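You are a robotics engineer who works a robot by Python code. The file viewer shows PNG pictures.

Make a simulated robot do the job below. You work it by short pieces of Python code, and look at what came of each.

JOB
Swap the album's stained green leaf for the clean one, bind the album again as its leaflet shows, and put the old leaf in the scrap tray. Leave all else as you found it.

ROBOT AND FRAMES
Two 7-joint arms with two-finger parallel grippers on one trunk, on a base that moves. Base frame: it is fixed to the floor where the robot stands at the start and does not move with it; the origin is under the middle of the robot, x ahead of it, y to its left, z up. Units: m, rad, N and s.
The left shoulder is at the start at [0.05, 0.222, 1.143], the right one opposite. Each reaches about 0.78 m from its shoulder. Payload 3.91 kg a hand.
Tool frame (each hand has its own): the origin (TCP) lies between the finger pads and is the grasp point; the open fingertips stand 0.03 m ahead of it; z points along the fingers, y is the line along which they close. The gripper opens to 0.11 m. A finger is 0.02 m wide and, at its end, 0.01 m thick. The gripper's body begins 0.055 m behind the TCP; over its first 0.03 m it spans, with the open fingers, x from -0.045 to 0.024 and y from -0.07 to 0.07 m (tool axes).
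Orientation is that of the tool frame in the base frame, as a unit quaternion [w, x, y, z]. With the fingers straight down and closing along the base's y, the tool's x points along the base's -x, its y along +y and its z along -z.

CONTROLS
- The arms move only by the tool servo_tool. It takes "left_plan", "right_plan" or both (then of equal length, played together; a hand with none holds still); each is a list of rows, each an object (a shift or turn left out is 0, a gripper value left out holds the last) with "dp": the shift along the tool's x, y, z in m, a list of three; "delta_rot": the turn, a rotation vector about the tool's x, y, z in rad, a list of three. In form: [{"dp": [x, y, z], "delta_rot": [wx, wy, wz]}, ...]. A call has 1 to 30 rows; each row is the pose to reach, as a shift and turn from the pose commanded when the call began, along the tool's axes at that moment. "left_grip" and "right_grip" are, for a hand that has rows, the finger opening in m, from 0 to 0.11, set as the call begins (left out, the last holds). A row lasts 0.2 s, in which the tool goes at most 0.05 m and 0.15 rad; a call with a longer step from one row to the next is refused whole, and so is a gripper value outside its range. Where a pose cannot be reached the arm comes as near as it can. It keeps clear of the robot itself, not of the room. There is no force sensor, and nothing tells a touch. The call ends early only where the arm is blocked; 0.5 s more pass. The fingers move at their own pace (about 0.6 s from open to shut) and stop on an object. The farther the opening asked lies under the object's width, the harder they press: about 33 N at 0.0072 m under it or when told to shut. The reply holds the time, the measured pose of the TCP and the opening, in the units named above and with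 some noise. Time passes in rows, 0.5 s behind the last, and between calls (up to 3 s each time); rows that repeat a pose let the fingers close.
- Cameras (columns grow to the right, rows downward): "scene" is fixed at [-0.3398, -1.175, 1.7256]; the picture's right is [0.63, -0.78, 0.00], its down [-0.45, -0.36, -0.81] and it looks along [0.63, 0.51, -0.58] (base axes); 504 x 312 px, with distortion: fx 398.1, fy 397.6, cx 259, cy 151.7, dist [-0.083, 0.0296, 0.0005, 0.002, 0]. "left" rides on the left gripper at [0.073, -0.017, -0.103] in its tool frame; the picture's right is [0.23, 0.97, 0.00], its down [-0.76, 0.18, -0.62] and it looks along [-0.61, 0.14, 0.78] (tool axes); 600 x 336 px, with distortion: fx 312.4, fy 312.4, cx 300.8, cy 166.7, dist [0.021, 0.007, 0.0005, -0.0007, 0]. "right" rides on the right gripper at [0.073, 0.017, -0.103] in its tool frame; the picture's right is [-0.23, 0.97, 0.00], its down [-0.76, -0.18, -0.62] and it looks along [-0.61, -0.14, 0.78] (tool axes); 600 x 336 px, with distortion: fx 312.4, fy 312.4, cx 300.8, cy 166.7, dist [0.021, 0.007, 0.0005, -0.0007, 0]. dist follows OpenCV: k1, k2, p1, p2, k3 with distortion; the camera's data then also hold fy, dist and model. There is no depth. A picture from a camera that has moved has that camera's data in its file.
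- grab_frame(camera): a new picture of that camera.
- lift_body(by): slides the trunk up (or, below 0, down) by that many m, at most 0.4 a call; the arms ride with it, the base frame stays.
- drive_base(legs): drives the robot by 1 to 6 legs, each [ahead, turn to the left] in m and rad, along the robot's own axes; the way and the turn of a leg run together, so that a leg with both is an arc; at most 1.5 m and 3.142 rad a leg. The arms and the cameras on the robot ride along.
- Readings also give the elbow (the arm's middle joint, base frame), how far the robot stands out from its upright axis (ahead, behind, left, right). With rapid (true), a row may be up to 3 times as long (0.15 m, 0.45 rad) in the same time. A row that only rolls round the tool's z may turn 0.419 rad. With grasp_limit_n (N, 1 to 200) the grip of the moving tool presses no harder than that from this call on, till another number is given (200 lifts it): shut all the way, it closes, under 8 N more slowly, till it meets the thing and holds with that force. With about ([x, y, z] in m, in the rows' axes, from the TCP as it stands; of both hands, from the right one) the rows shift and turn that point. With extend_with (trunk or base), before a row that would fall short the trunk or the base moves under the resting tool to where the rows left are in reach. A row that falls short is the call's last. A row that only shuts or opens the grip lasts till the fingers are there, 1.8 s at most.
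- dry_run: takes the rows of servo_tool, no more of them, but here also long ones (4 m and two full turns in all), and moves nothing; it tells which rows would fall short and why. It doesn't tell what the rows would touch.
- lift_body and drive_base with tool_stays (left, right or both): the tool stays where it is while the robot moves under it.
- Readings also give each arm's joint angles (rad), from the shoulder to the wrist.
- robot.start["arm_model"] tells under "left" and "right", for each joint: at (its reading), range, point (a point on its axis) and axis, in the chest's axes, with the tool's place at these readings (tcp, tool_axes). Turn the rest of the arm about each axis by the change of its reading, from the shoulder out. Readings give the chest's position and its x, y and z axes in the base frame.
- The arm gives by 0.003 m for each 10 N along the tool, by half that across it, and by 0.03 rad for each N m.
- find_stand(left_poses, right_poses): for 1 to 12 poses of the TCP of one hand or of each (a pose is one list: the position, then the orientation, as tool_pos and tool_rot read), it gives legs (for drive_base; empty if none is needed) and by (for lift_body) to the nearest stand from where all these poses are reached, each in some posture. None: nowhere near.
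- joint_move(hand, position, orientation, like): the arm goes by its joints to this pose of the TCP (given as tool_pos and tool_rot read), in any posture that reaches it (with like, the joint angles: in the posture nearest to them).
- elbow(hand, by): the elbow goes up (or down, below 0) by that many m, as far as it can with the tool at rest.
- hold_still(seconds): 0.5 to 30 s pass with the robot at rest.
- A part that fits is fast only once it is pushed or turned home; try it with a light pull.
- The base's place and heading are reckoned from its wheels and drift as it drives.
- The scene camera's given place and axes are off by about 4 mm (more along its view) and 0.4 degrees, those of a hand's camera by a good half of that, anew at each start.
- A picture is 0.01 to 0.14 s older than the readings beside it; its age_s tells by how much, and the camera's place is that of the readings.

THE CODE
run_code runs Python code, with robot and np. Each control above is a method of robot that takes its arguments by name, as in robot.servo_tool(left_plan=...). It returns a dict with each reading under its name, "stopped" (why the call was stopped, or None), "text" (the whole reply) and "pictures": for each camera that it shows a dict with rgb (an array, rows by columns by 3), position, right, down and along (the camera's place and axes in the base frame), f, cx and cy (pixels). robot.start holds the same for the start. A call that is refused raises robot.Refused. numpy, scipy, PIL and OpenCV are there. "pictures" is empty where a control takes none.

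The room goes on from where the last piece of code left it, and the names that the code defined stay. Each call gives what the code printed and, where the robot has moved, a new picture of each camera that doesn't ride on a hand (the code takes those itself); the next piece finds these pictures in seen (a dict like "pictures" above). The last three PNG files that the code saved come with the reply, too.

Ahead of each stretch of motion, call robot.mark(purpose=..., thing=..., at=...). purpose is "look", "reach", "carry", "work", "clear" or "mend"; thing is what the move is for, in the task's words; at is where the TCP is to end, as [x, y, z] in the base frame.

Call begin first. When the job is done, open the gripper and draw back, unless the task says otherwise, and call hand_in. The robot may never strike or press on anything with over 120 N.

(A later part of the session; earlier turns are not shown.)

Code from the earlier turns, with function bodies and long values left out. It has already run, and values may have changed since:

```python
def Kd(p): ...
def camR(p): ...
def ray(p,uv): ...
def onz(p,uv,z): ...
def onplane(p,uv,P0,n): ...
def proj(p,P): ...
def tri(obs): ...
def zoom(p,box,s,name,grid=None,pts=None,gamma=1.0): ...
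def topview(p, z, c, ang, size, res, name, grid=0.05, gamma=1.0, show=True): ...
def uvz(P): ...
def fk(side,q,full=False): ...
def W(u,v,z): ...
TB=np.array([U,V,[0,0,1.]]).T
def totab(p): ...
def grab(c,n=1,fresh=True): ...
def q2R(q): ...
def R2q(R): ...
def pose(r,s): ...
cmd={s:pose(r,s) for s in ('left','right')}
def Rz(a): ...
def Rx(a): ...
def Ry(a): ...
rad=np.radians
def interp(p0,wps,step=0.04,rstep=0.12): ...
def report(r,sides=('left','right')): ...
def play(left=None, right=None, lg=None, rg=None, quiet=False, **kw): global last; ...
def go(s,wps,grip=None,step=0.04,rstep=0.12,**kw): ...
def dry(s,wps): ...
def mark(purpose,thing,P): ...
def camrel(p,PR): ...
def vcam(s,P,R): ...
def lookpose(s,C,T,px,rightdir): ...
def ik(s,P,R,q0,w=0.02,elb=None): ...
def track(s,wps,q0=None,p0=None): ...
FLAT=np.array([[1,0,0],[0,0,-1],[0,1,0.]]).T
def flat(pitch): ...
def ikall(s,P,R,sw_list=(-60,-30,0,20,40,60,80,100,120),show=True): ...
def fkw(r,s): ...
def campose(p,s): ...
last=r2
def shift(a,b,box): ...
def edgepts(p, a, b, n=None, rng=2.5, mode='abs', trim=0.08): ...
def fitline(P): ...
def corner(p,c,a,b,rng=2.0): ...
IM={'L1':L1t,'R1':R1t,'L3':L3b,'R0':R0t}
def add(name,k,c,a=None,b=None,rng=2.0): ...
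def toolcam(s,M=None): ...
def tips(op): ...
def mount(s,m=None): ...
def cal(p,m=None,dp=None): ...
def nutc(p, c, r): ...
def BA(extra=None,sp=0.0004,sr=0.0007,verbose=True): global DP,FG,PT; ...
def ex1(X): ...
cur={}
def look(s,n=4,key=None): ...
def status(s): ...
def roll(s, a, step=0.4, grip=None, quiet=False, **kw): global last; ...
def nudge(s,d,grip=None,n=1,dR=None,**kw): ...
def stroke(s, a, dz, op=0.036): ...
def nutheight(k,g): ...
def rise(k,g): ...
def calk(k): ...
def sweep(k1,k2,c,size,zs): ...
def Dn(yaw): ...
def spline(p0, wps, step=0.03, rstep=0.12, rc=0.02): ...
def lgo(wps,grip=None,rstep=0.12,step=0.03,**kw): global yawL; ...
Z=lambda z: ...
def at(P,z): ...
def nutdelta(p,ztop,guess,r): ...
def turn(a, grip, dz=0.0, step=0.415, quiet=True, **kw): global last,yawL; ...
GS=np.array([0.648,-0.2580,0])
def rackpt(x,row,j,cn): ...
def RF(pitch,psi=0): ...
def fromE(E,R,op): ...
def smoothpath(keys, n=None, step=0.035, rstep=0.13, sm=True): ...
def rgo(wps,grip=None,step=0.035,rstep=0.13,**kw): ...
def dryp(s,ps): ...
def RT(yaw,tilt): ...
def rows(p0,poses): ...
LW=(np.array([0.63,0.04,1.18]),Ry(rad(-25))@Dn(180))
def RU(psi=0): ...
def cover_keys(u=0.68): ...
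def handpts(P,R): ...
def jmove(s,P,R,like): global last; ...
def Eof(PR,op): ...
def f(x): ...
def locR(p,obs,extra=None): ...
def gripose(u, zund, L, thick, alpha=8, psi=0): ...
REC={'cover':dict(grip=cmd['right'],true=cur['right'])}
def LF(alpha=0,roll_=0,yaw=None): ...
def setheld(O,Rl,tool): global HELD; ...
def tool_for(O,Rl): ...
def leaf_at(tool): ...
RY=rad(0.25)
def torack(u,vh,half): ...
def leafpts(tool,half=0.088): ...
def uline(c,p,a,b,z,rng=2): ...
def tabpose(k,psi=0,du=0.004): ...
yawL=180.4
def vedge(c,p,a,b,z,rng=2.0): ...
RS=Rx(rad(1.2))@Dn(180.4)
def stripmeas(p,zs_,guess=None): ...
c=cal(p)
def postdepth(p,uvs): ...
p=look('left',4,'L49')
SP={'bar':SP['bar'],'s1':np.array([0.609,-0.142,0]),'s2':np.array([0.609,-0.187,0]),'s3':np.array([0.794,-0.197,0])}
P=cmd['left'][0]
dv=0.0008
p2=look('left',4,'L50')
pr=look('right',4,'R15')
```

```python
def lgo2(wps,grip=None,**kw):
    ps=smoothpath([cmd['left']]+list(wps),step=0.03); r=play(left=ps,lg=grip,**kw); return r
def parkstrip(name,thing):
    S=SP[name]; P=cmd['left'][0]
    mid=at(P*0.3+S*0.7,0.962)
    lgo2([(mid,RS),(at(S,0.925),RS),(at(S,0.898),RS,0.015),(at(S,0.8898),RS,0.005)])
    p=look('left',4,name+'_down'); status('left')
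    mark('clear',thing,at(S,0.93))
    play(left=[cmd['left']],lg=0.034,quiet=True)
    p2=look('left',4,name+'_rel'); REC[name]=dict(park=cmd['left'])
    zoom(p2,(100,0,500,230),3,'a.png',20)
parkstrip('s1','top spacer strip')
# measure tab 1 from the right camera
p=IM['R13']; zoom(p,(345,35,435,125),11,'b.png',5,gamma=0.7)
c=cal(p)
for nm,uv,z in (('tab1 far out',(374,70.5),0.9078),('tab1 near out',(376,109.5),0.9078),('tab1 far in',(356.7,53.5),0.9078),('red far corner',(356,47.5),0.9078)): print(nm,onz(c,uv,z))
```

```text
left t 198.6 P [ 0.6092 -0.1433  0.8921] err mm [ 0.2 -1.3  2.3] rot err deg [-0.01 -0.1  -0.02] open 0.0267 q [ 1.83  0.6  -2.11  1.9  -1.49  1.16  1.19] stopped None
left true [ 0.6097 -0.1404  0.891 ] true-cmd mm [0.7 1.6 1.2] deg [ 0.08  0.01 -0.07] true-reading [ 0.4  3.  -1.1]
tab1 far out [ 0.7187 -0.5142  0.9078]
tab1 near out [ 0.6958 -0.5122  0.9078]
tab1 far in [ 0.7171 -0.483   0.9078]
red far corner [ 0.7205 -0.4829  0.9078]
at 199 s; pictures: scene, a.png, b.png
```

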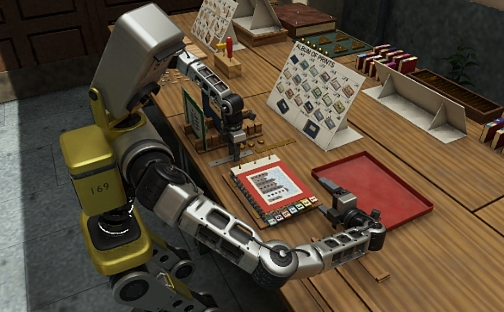

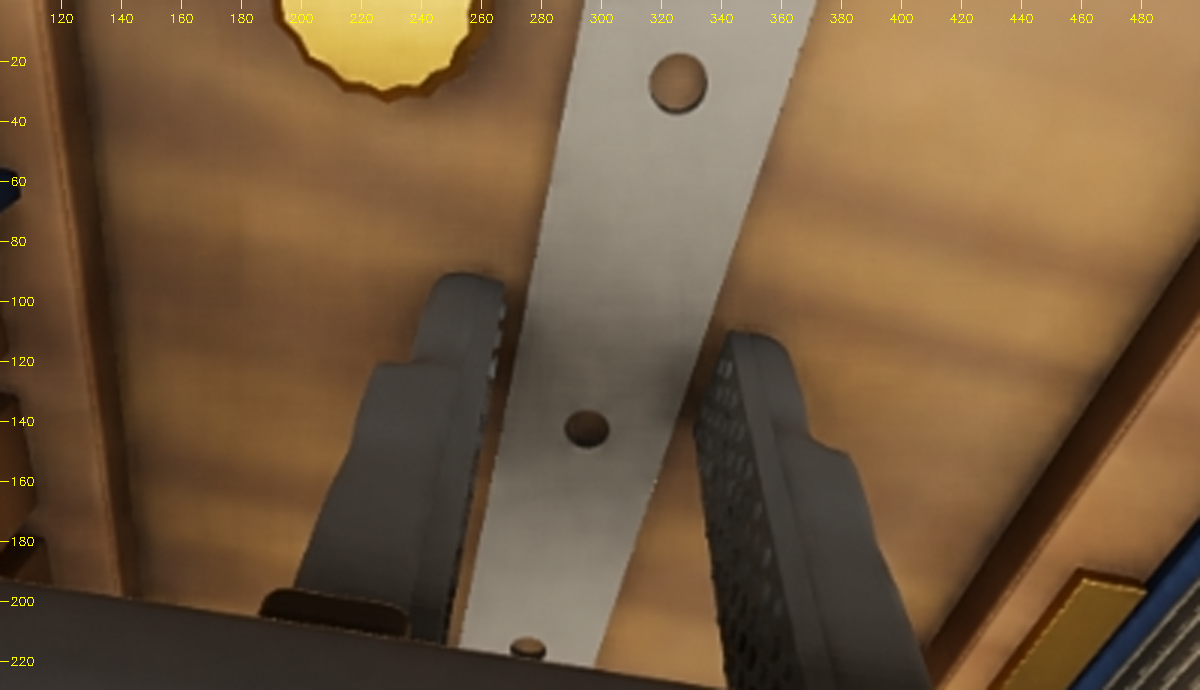

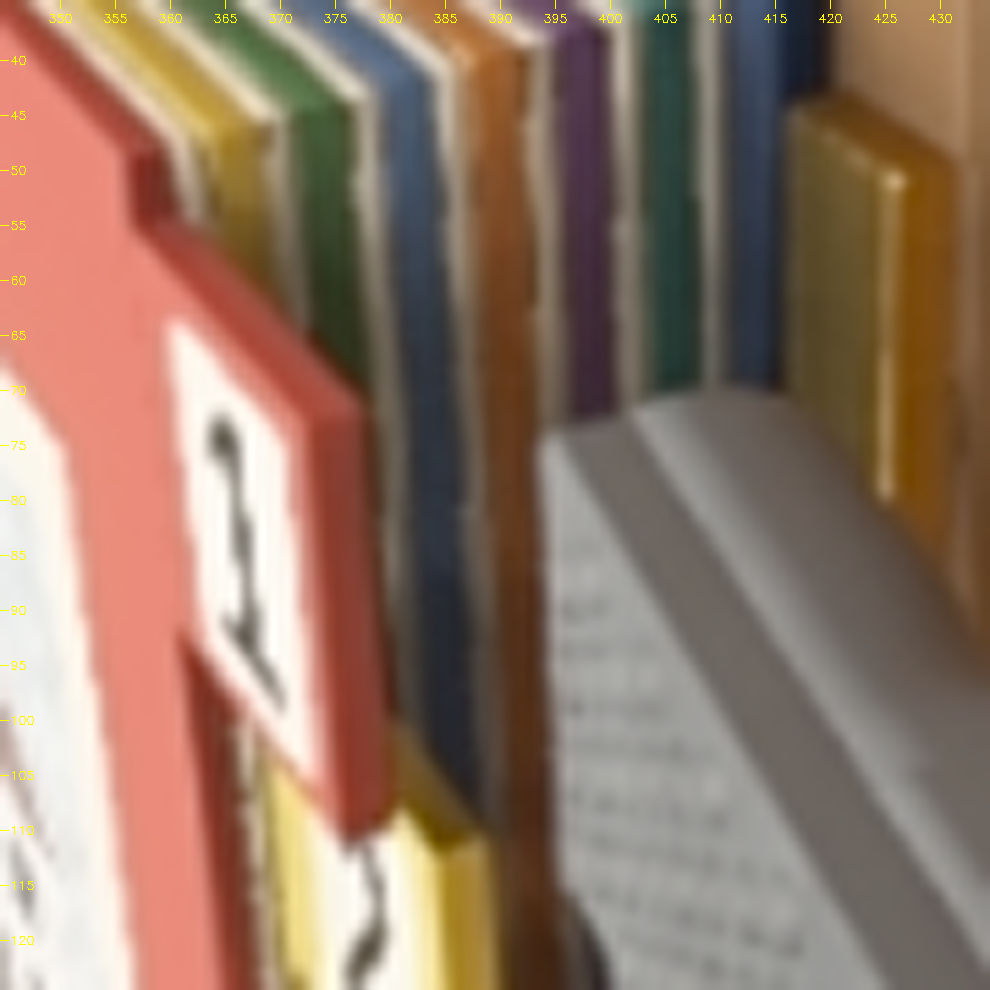

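```python
def left_up_path():
    P=cmd['left'][0]
    return smoothpath([cmd['left'],(at(P,0.93),RS,0.025),(np.array([P[0]*0.6+0.63*0.4,min(P[1],-0.16),1.12]),Ry(rad(-8))@Dn(180)),LW],step=0.04)
def tab_in_path(Pg,Rg):
    return smoothpath([cmd['right'],(Pg+[0,-0.03,-0.001],Rg,0.008),(Pg+[0,0,-0.0005],Rg,0.008)])
Pg,Rg=tabpose(1); print(Eof((Pg,Rg),0.088))
mark('reach','red leaf',Pg)
psL=left_up_path(); psR=tab_in_path(Pg,Rg); print(len(psL),len(psR))
psR=[cmd['right']]*max(0,len(psL)-len(psR))+psR
play(left=psL,right=psR)
p=look('right',4,'R16'); status('right'); pl=look('left',4,'L51'); status('left')
zoom(p,(300,0,480,160),7,'a.png',10,gamma=0.7); zoom(pl,(420,50,600,240),5,'b.png',10)
```

```text
[ 0.7129 -0.4913  0.8967]
13 7
left t 202.4 P [0.6288 0.0381 1.1793] err mm [-1.2 -1.9 -0.7] rot err deg [ 0.24  0.18 -0.1 ] open 0.0336 q [ 2.38  1.16 -1.83  1.85 -1.39  1.6   0.63] stopped None
right t 202.4 P [ 0.7124 -0.5152  0.9427] err mm [-0.7 -0.3 -1.2] rot err deg [ 0.08 -0.09  0.  ] open 0.0878 q [ 0.87  0.92 -1.    1.16 -0.46  1.36 -0.16] stopped None
right true [ 0.7117 -0.5162  0.945 ] true-cmd mm [-1.4 -1.4  1.1] deg [ 0.21 -0.1   0.1 ] true-reading [-0.7 -1.   2.3]
left true [0.6291 0.0405 1.179 ] true-cmd mm [-0.9  0.5 -1. ] deg [ 0.14  0.04 -0.08] true-reading [ 0.3  2.4 -0.3]
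at 202 s; pictures: scene, a.png, b.png
```

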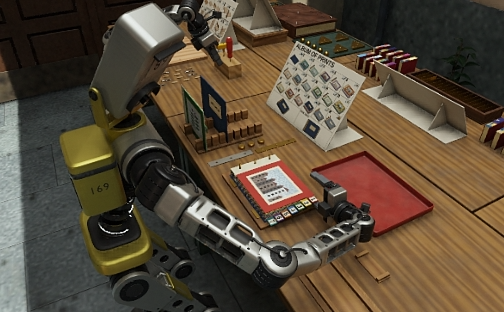

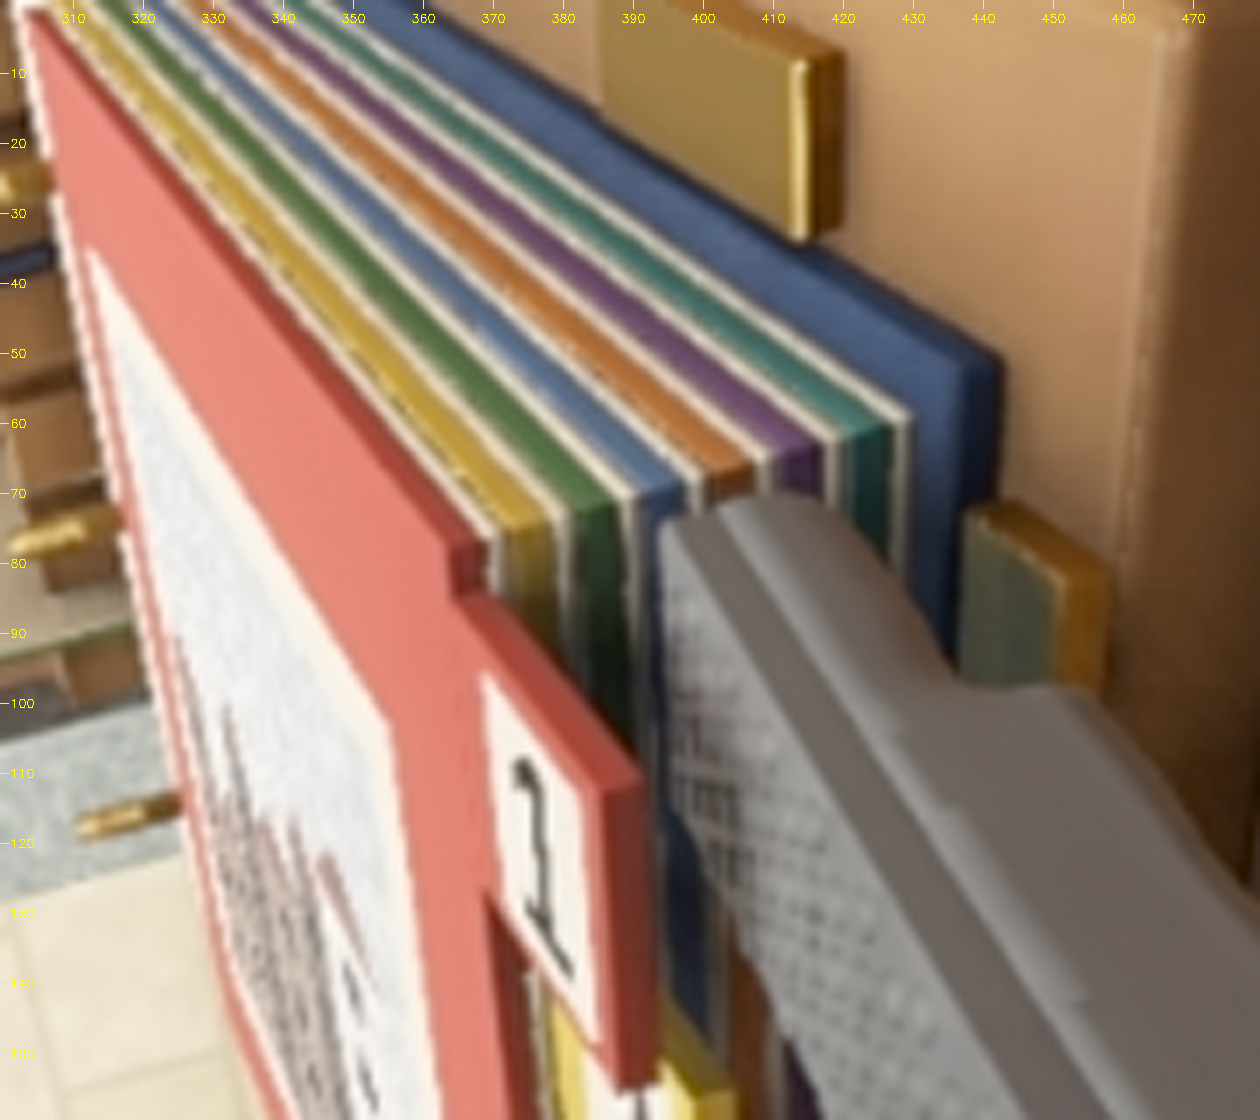

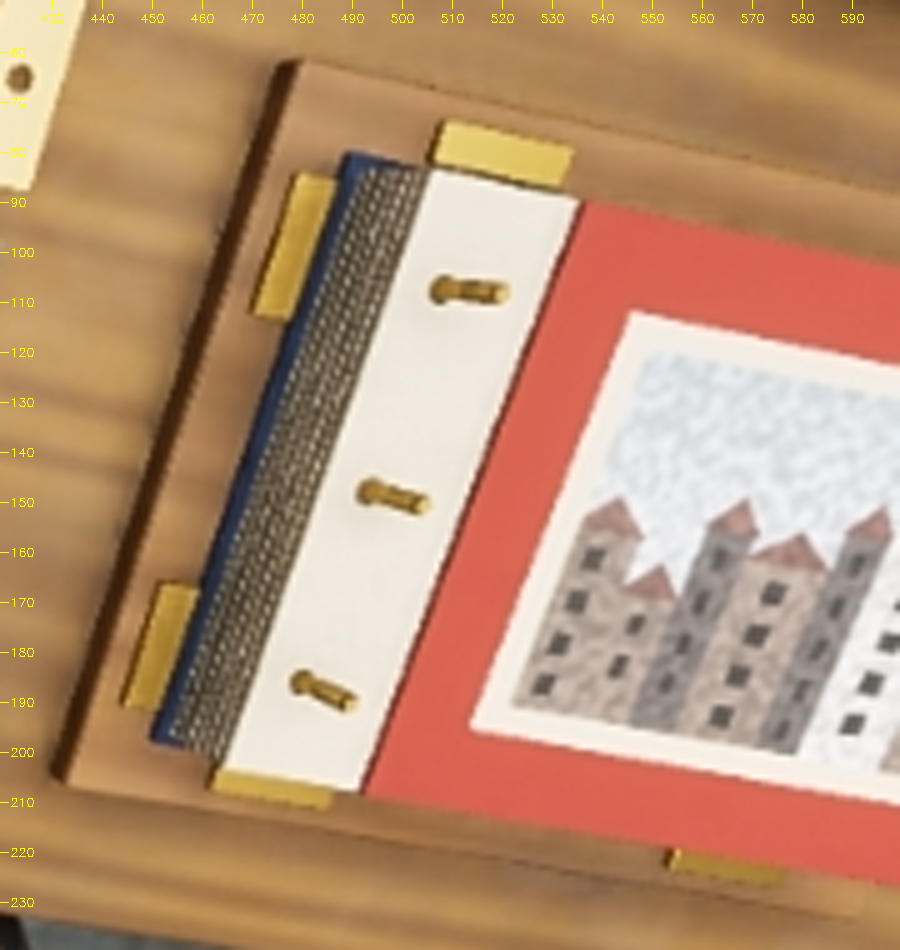

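```python
c=cal(p); E=Eof((c['tcp'],c['R']),0.088); print('E',E)
for z in (0.9078,0.9088):
  for nm,uv,dz in (('tab1 far out',(385.3,112.5),0),('tab1 near out',(388,156),0),('tab1 far in',(364,85),0),('tab2 far out',(399,154.5),-0.0045)): print(nm,((onz(c,uv,z+dz)-E)*1000).round(1))
```

```text
E [ 0.7116 -0.4925  0.8973]
tab1 far out [  4.5 -20.   10.5]
tab1 near out [-17.9 -19.8  10.5]
tab1 far in [ 4.   9.2 10.5]
tab2 far out [-17.6 -21.1   6. ]
tab1 far out [  6.5 -23.1  11.5]
tab1 near out [-15.3 -23.   11.5]
tab1 far in [ 6.   5.2 11.5]
tab2 far out [-15.3 -23.8   7. ]
at 202 s; pictures: none, as the robot has not moved
```

```python
P,R=cmd['right']
play(right=[(P+[-0.002,0.001,0.0005],R)]*3,rg=0.0)
p=look('right',4,'R17'); status('right'); pl=look('left',4,'L52')
REC['red']=dict(grip=cmd['right'],true=cur['right'])
zoom(p,(220,0,420,200),5,'a.png',10,gamma=0.7); zoom(pl,(420,50,600,240),5,'b.png',10)
```

```text
right t 203.0 P [ 0.7114 -0.5141  0.9438] err mm [ 0.3 -0.2 -0.6] rot err deg [ 0.08 -0.09  0.  ] open 0.0021 q [ 0.86  0.93 -1.    1.18 -0.46  1.35 -0.16] stopped None
right true [ 0.7113 -0.5142  0.9434] true-cmd mm [ 0.2 -0.4 -1. ] deg [ 0.19 -0.09 -0.09] true-reading [-0.1 -0.1 -0.4]
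at 203 s; pictures: scene, a.png, b.png
```

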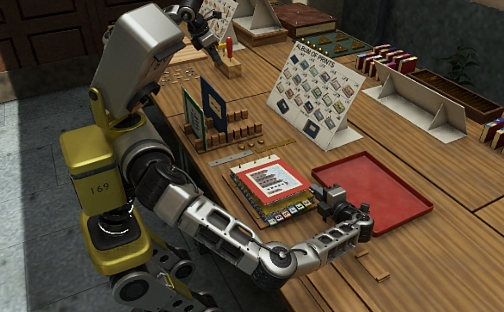

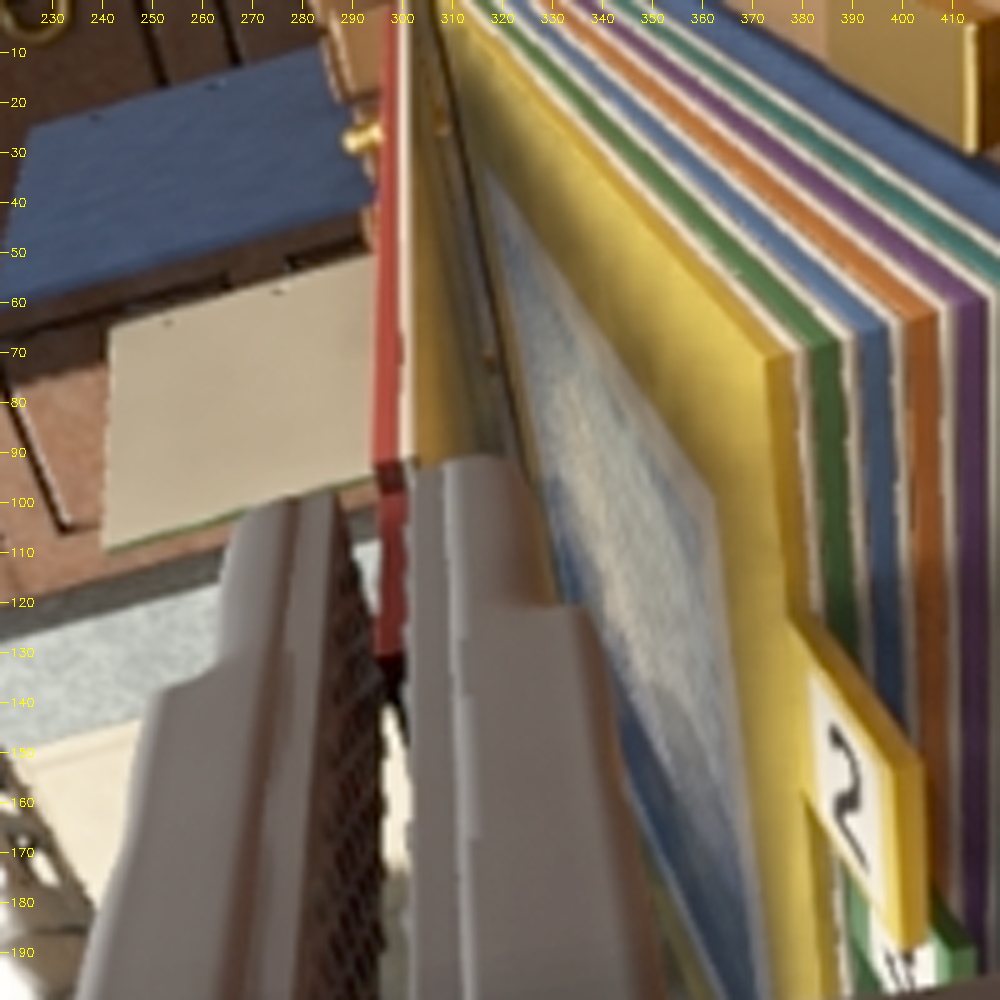

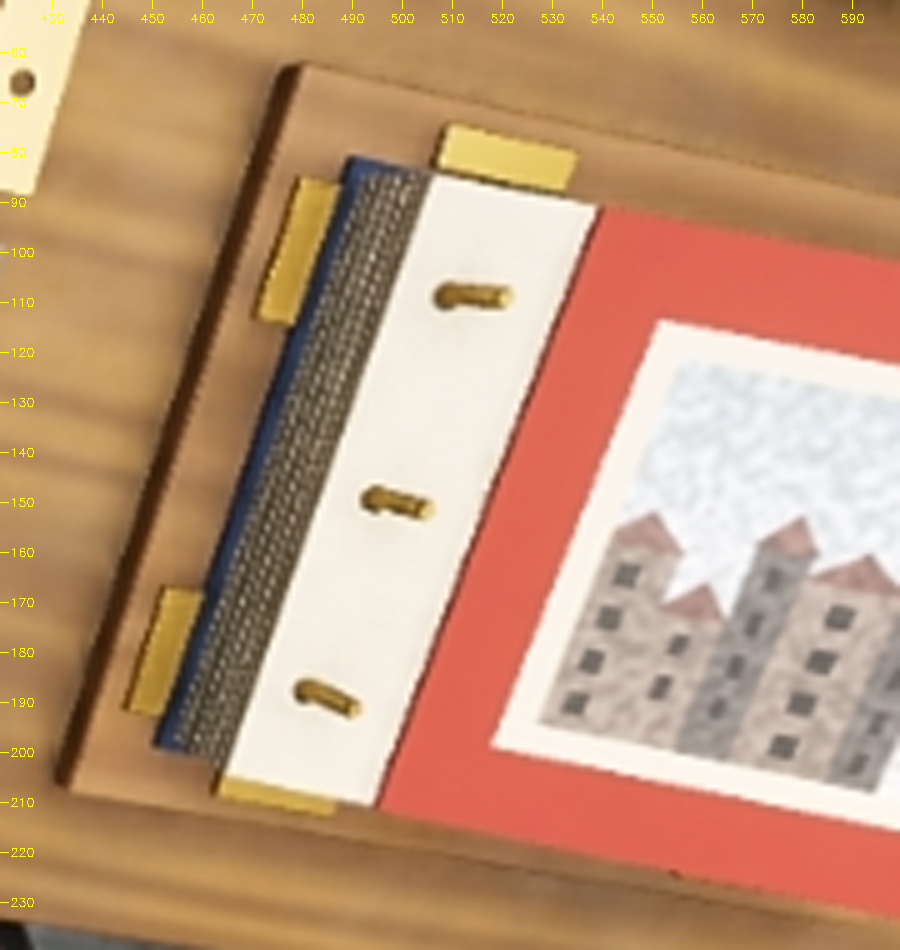

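```python
mark('carry','red leaf',(0.68,-0.09,1.03))
P,R=cmd['right']
go('right',[(P+[0,0,0.024],R,0.005),(P+[0,0,0.04],R,0.008)])
p2=look('right',4,'R18'); status('right'); pl2=look('left',4,'L53')
zoom(p2,(220,0,420,200),5,'a.png',10,gamma=0.7); zoom(pl2,(420,50,600,240),5,'b.png',10)
```

```text
right t 204.8 P [ 0.7119 -0.5138  0.9845] err mm [0.8 0.1 0.1] rot err deg [-0.05  0.12 -0.11] open 0.0024 q [ 0.92  0.98 -0.98  1.26 -0.46  1.33 -0.06] stopped None
right true [ 0.7102 -0.5141  0.9852] true-cmd mm [-0.9 -0.2  0.8] deg [ 0.   -0.07 -0.01] true-reading [-1.7 -0.3  0.7]
at 205 s; pictures: scene, a.png, b.png
```

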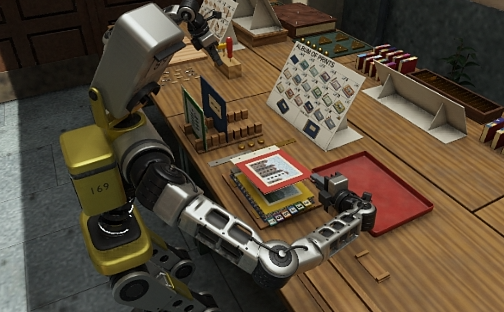

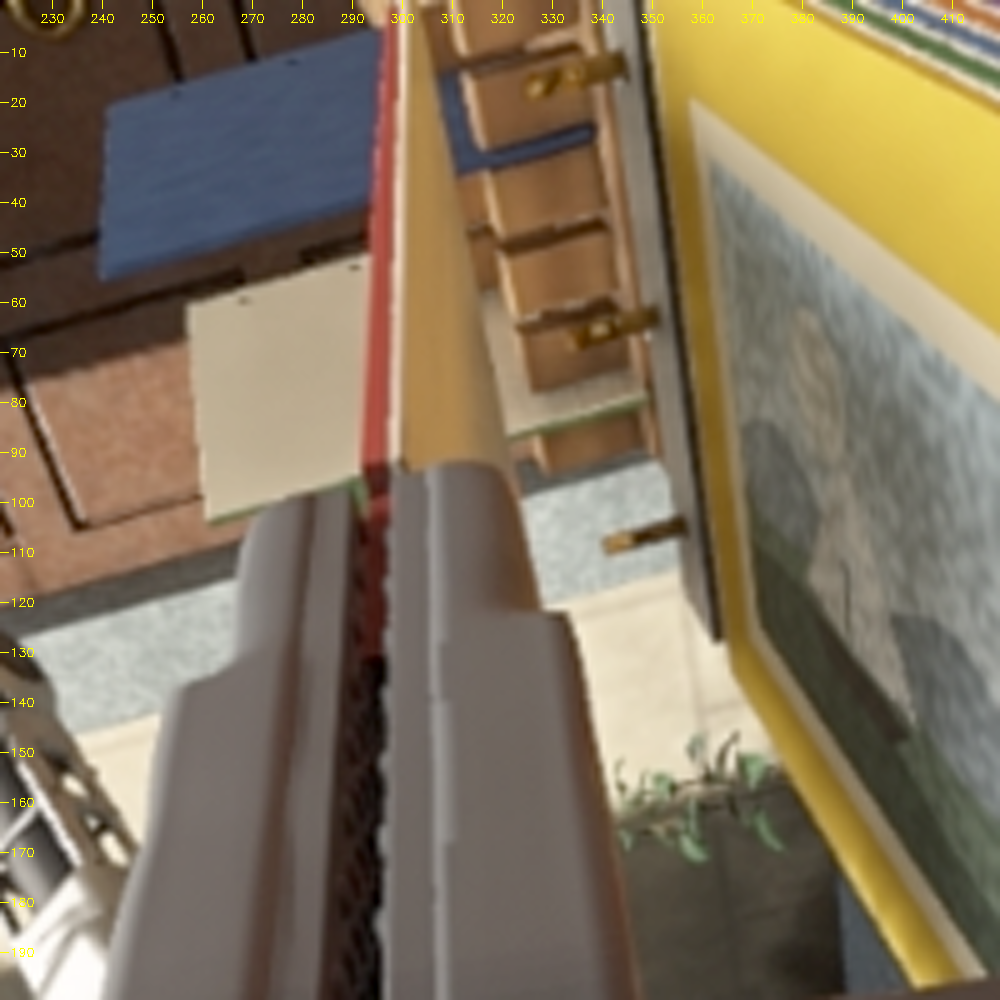

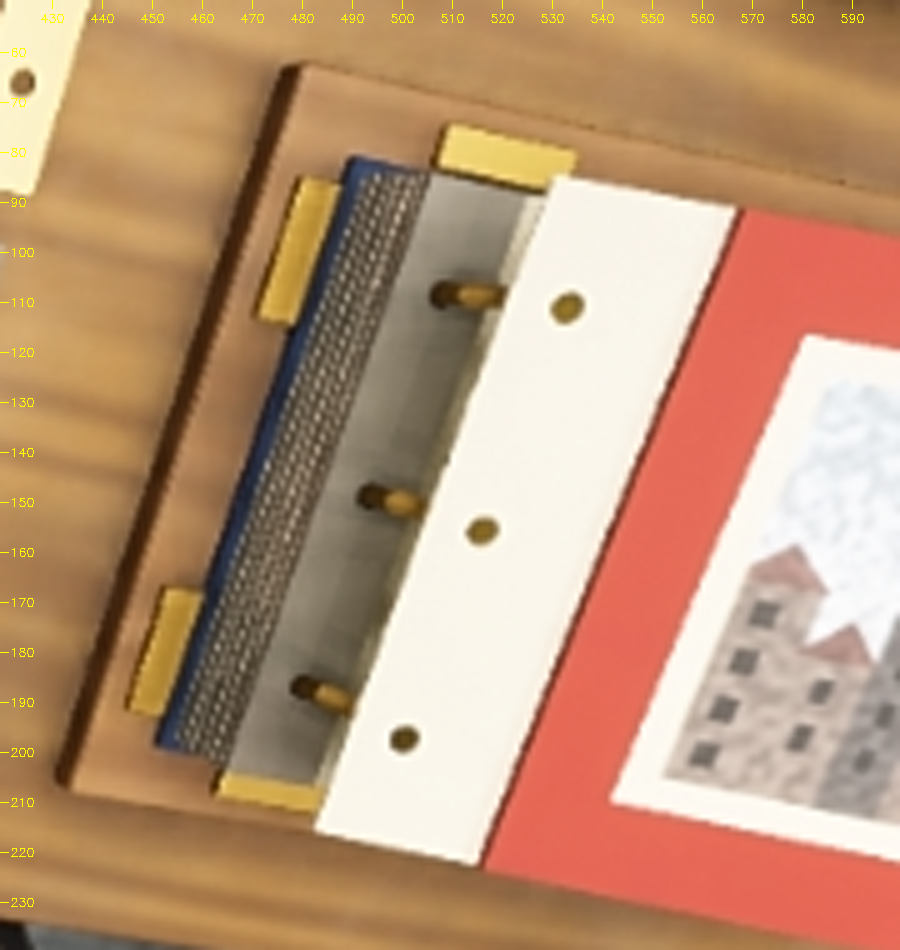

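```python
setheld((0.6335,-0.2580,0.9074),LF(8),REC['red']['grip']); REC['red']['held']=HELD
def leafpts(tool,half=0.085):
    O,Rl=leaf_at(tool); return O+np.array([(a,b,0) for a in (-half,half) for b in (0.014,-0.2265)])@Rl.T
def torack(u,vh,half):
    O,Rl=leaf_at(cmd['right'])
    return [tool_for(O+[0,0,0.025],LF(6,8)),tool_for(((O[0]+u)/2,-0.25,1.015),LF(3,50)),tool_for((u,-0.17,1.027),LF(0,90,RY)),tool_for((u,vh-0.05,1.02),LF(0,90,RY)),tool_for((u,vh,0.9085+half+0.012),LF(0,90,RY))+(0.015,)]
keys=torack(0.6803,0.166,0.085); ps=smoothpath([cmd['right']]+keys); dryp('right',ps)
print([ (float(leafpts(t)[:,2].min().round(3)),float(handpts(*t)[:,2].min().round(3))) for t in ps])
r=play(right=ps); print(TB.T@np.array(r['right_elbow']))
p=look('right',4,'R19'); status('right'); pl=look('left',4,'L54')
zoom(p,(150,0,480,230),4.5,'a.png',10,gamma=0.7); zoom(pl,(100,0,480,160),4.5,'b.png',10,gamma=0.8)
```

```text
25 every row is in reach
[(0.951, 0.93), (0.957, 0.943), (0.953, 0.952), (0.95, 0.962), (0.948, 0.973), (0.947, 0.985), (0.948, 0.999), (0.945, 1.009), (0.94, 1.017), (0.938, 1.026), (0.937, 1.036), (0.939, 1.048), (0.942, 1.057), (0.941, 1.057), (0.94, 1.056), (0.939, 1.055), (0.938, 1.054), (0.938, 1.053), (0.937, 1.052), (0.936, 1.051), (0.935, 1.05), (0.931, 1.046), (0.927, 1.042), (0.923, 1.038), (0.92, 1.036)]
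right t 210.1 P [ 0.6802 -0.0912  1.081 ] err mm [-0.3  1.9 -0.1] rot err deg [ 0.04  0.07 -0.03] open 0.0024 q [ 1.1   0.12 -1.1   1.36 -1.03  0.53 -1.04] stopped None
[ 0.5395 -0.523   1.0136]
right true [ 0.6795 -0.0919  1.0791] true-cmd mm [-1.   1.2 -2. ] deg [ 0.05  0.13 -0.04] true-reading [-0.7 -0.7 -1.9]
at 210 s; pictures: scene, a.png, b.png
```

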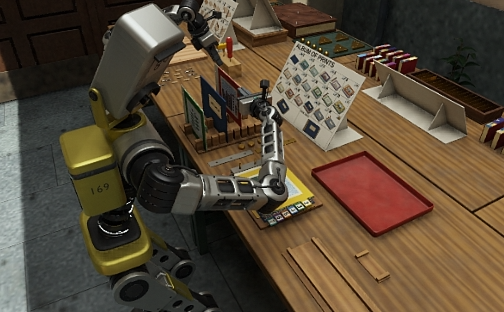

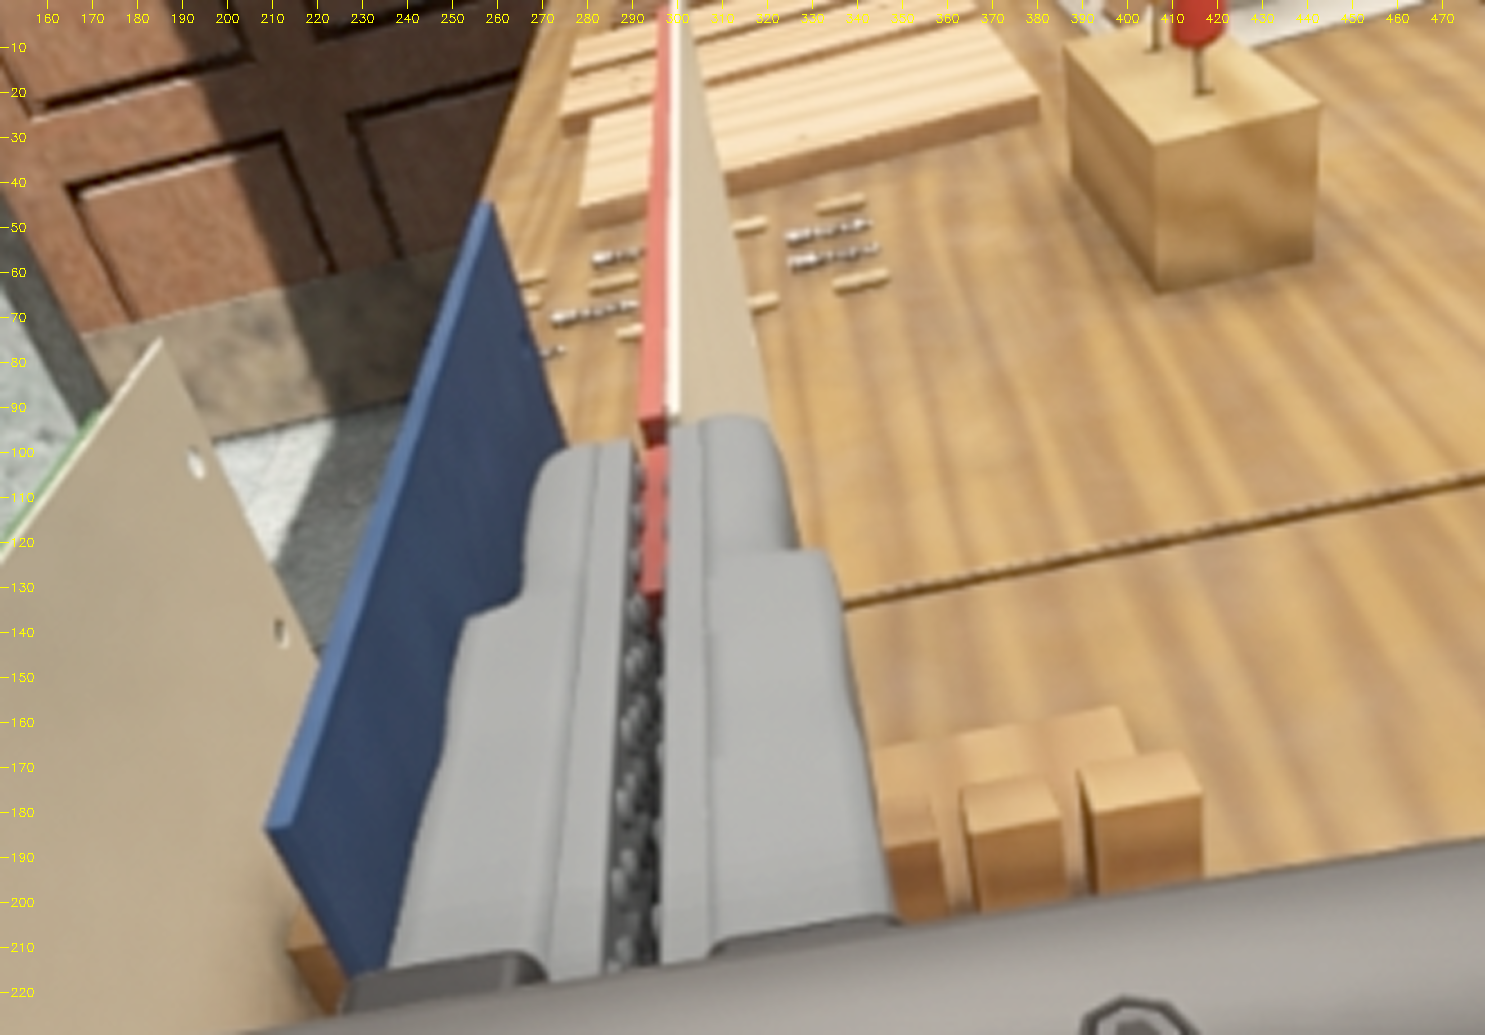

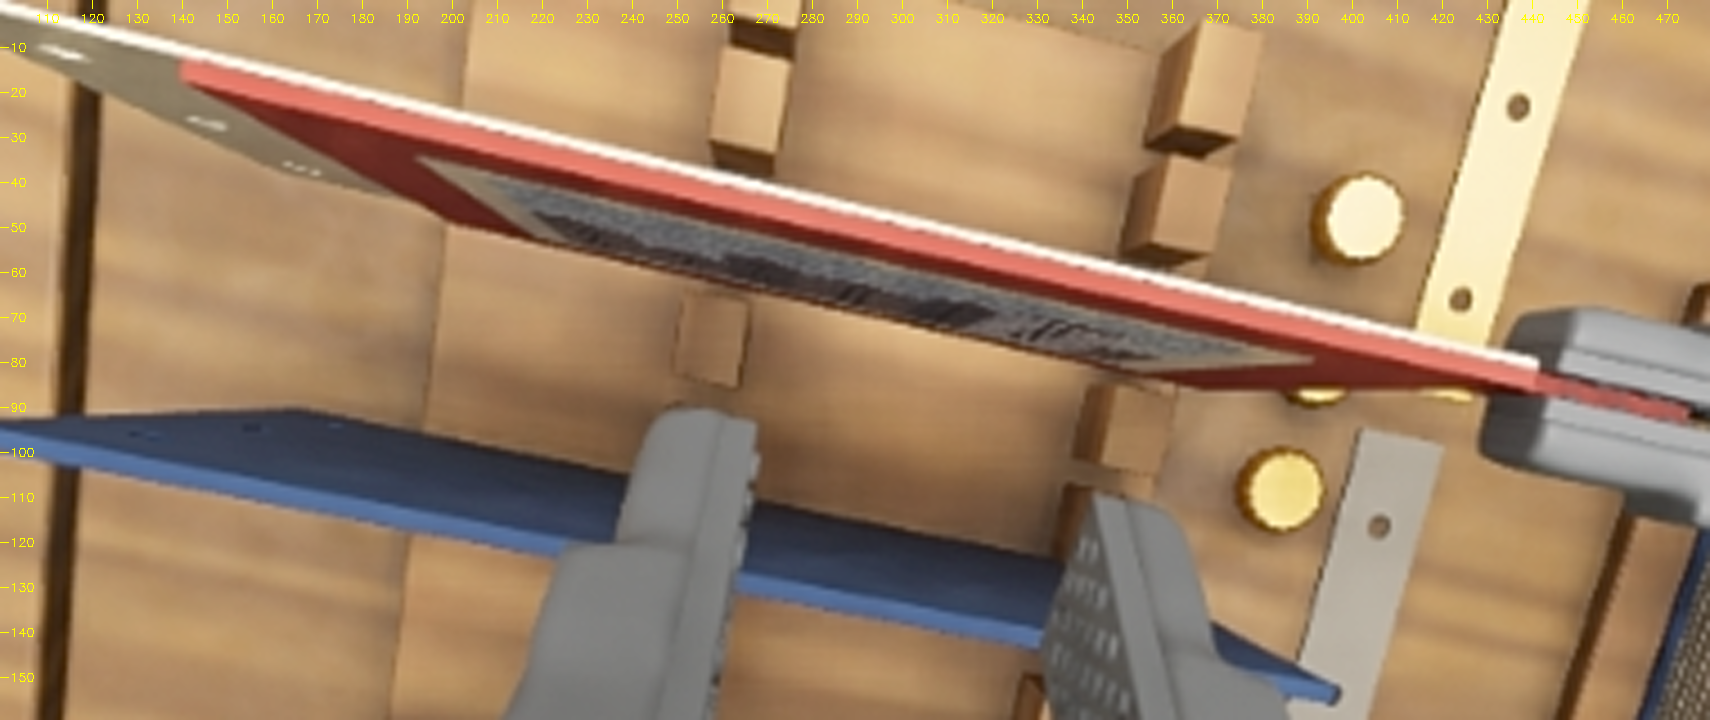

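```python
c=cal(pl)
for nm,a,b in (('Lblock1 near',(258,30),(272,33)),('Lblock3 far',(252.5,63.8),(265,66.3)),('Lblock3 near',(249.5,82.5),(264,85.5)),('Rblock1 near',(355,54),(369,57)),('Rblock3 far',(348,84.3),(360,86.5)),('Rblock3 near',(346,102.7),(357.5,105))):
    print(nm,uline(c,pl,a,b,0.9085,1.5).mean(0))
for a,b in (((200,49),(248,59.7)),((270,64.3),(340,79.7))):
    X=uline(c,pl,a,b,0.920); print('bottom near edge',X[0],X[-1])
print('bottom corners',onz(c,(365.5,85.7),0.920),onz(c,(163,38),0.92))
X=uline(c,pl,(145,12.5),(438,78.3),1.09,1.2); print('top far edge',X[0],X[-1]); print(onz(c,(440.7,85.5),1.09))
```

```text
Lblock1 near [0.7136 0.0753 0.9085]
code81:4: RuntimeWarning: Mean of empty slice.
  print(nm,uline(c,pl,a,b,0.9085,1.5).mean(0))
numpy/_core/_methods.py:144: RuntimeWarning: invalid value encountered in scalar divide
  ret = ret.dtype.type(ret / rcount)
Lblock3 far nan
Lblock3 near [0.6537 0.0746 0.9085]
Rblock1 near [ 0.7145 -0.0442  0.9085]
Rblock3 far [ 0.6762 -0.0368  0.9085]
Rblock3 near [ 0.6549 -0.046   0.9085]
bottom near edge [0.678 0.138 0.92 ] [0.678  0.0929 0.92  ]
bottom near edge [0.6784 0.0564 0.92  ] [ 0.6786 -0.0149  0.92  ]
bottom corners [ 0.6793 -0.0543  0.92  ] [0.6808 0.1822 0.92  ]
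top far edge [0.6803 0.125  1.09  ] [ 0.6827 -0.0358  1.09  ]
[ 0.6788 -0.0565  1.09  ]
at 210 s; pictures: none, as the robot has not moved
```

```python
def slotdown(du,drop):
    P,R=cmd['right']; d=np.array([du,0,0])
    go('right',[(P+d+[0,0,-0.006],R,0.004),(P+d+[0,0,-0.018],R,0.006),(P+d+[0,0,-drop+0.007],R,0.013),(P+d+[0,0,-drop],R,0.004)])
    print(TB.T@np.array(last['right_elbow']))
slotdown(-0.0003,0.0502)
p=look('right',4,'R20'); status('right'); pl=look('left',4,'L55')
zoom(p,(150,0,480,230),4.5,'a.png',10,gamma=0.7); zoom(pl,(100,0,480,160),4.5,'b.png',10,gamma=0.8)
print(leafpts(cur['right']))
```

```text
right t 212.0 P [ 0.6789 -0.0937  1.0308] err mm [-1.3 -0.6 -0.1] rot err deg [ 0.09  0.14 -0.09] open 0.0024 q [ 0.98  0.1  -1.07  1.32 -1.02  0.57 -1.18] stopped None
[ 0.5244 -0.5211  0.9844]
right true [ 0.6792 -0.0938  1.0287] true-cmd mm [-1.  -0.7 -2.2] deg [ 0.06  0.11 -0.03] true-reading [ 0.3 -0.1 -2.1]
[[ 0.6788  0.1795  0.8684]
 [ 0.6797 -0.061   0.8681]
 [ 0.6791  0.1793  1.0384]
 [ 0.6801 -0.0612  1.0381]]
at 212 s; pictures: scene, a.png, b.png
```

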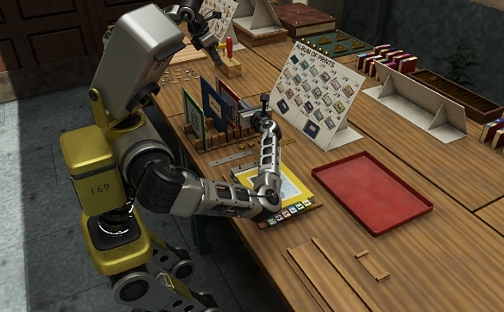

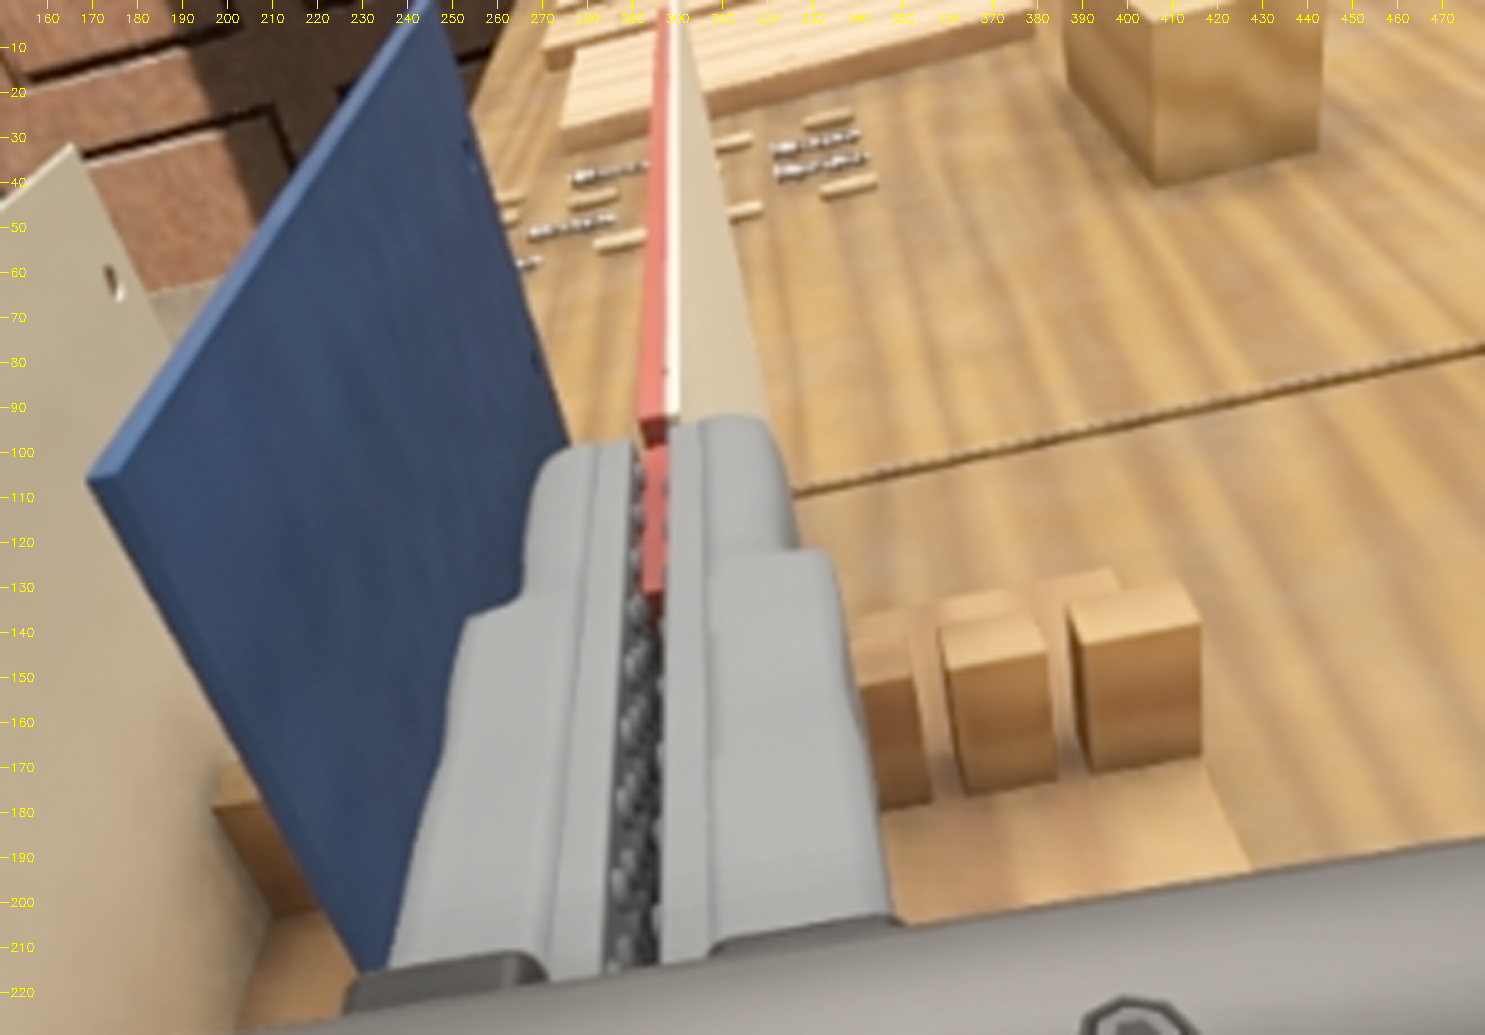

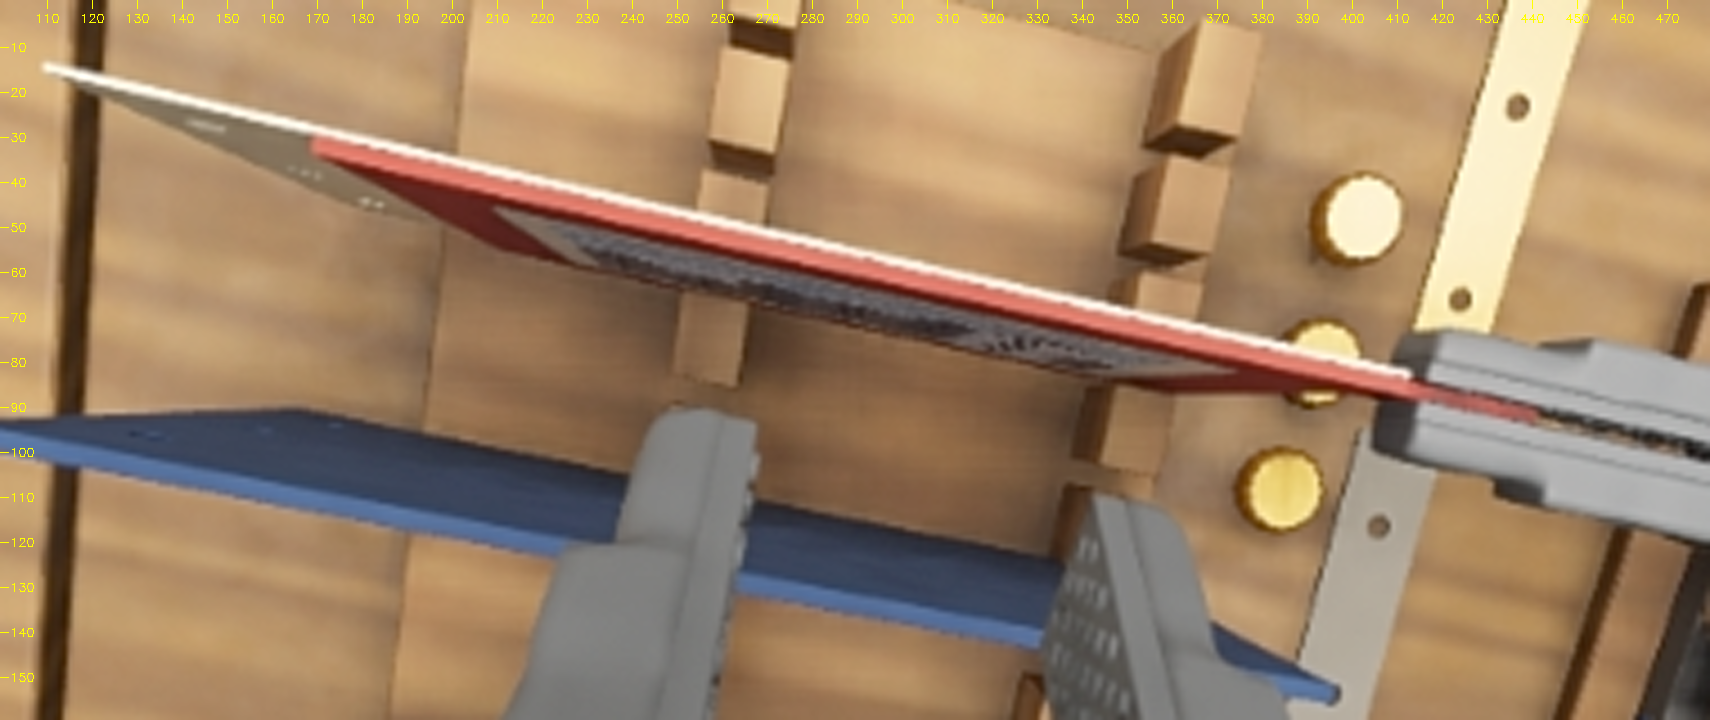

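```python
def release_and_return(name,thing,k,psi,zhover,stripname):
    global yawL
    REC[name]['rack']=cmd['right']; REC[name]['rack_true']=cur['right']
    P,R=cmd['right']
    mark('clear',thing,P-R[:,2]*0.05)
    play(right=[cmd['right']],rg=0.026,quiet=True)
    REC[name]['relR']=look('right',4); REC[name]['relL']=look('left',4)
    Pg,Rg=tabpose(k,psi); Ppre=Pg+[0,-0.04,0.008]
    keysR=[cmd['right'],(P-R[:,2]*0.05+[0,0,0.005],R,0.02),((P[0]*0.7+Pg[0]*0.3,-0.27,1.05),R),((Pg[0],-0.48,1.03),LF(6,45)@Rz(rad(psi/2))@FLAT),(Pg+[0,-0.055,0.04],Rg),(Ppre,Rg,0.02)]
    psR=smoothpath(keysR,step=0.04)
    keysL=[cmd['left'],((0.645,-0.15,1.15),Ry(rad(-8))@Dn(180)),(at(GS,1.05),RS),(at((GS[0],GS[1]-0.0012),zhover+0.015),RS,0.022),(at((GS[0],GS[1]-0.0012),zhover),RS,0.008)]
    psL=smoothpath(keysL)
    psL=[cmd['left']]*max(7,len(psR)-len(psL)+1)+psL
    psR=psR+[psR[-1]]*(len(psL)-len(psR))
    print([float(round(b[0][1]-a[0][1],2)) for a,b in zip(psR,psL)])
    mark('reach',stripname,at(GS,zhover-0.007))
    n1=6
    play(left=psL[:n1],right=psR[:n1],quiet=True)
    r=play(left=psL[n1:],right=psR[n1:],rg=0.088,lg=0.033); yawL=180.4
    print(TB.T@np.array(r['left_elbow']),TB.T@np.array(r['right_elbow']))
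release_and_return('red','red leaf',2,0,0.937,'second spacer strip')
p2=look('left',6,'L56'); status('left'); p3=look('right',6,'R21'); status('right')
stripmeas(p2,0.9025)
zoom(REC['red']['relL'],(100,0,520,160),3,'a.png',10,gamma=0.8); zoom(p2,(200,0,500,230),5,'b.png',10); zoom(p3,(100,0,600,230),3.5,'c.png',10,gamma=0.7)
```

```text
[0.14, 0.16, 0.18, 0.22, 0.26, 0.3, 0.33, 0.35, 0.35, 0.35, 0.35, 0.36, 0.35, 0.34, 0.33, 0.32, 0.31, 0.3, 0.31, 0.3, 0.3, 0.3, 0.3, 0.3, 0.3]
left t 218.7 P [ 0.6486 -0.2586  0.9366] err mm [ 0.6  0.6 -0.4] rot err deg [ 0.31  0.08 -0.24] open 0.0336 q [ 1.86  0.22 -2.    1.57 -1.28  1.25  1.2 ] stopped None
right t 218.7 P [ 0.6905 -0.5538  0.9472] err mm [ 0.9  1.2 -0.7] rot err deg [ 0.03  0.14 -0.1 ] open 0.0882 q [ 0.82  1.03 -0.98  1.2  -0.42  1.42 -0.18] stopped None
[ 0.5284 -0.0163  1.2198] [ 0.4099 -0.7599  1.0344]
left true [ 0.6492 -0.2574  0.9372] true-cmd mm [1.2 1.8 0.2] deg [ 0.21  0.08 -0.15] true-reading [0.6 1.2 0.6]
right true [ 0.6904 -0.5541  0.949 ] true-cmd mm [0.7 0.9 1.1] deg [ 0.17  0.16 -0.04] true-reading [-0.1 -0.3  1.8]
strip edges rel. fingertip centre mm [ 13.91 -14.09] centre -0.09 width 28.01
at 219 s; pictures: scene, a.png, b.png, c.png
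```

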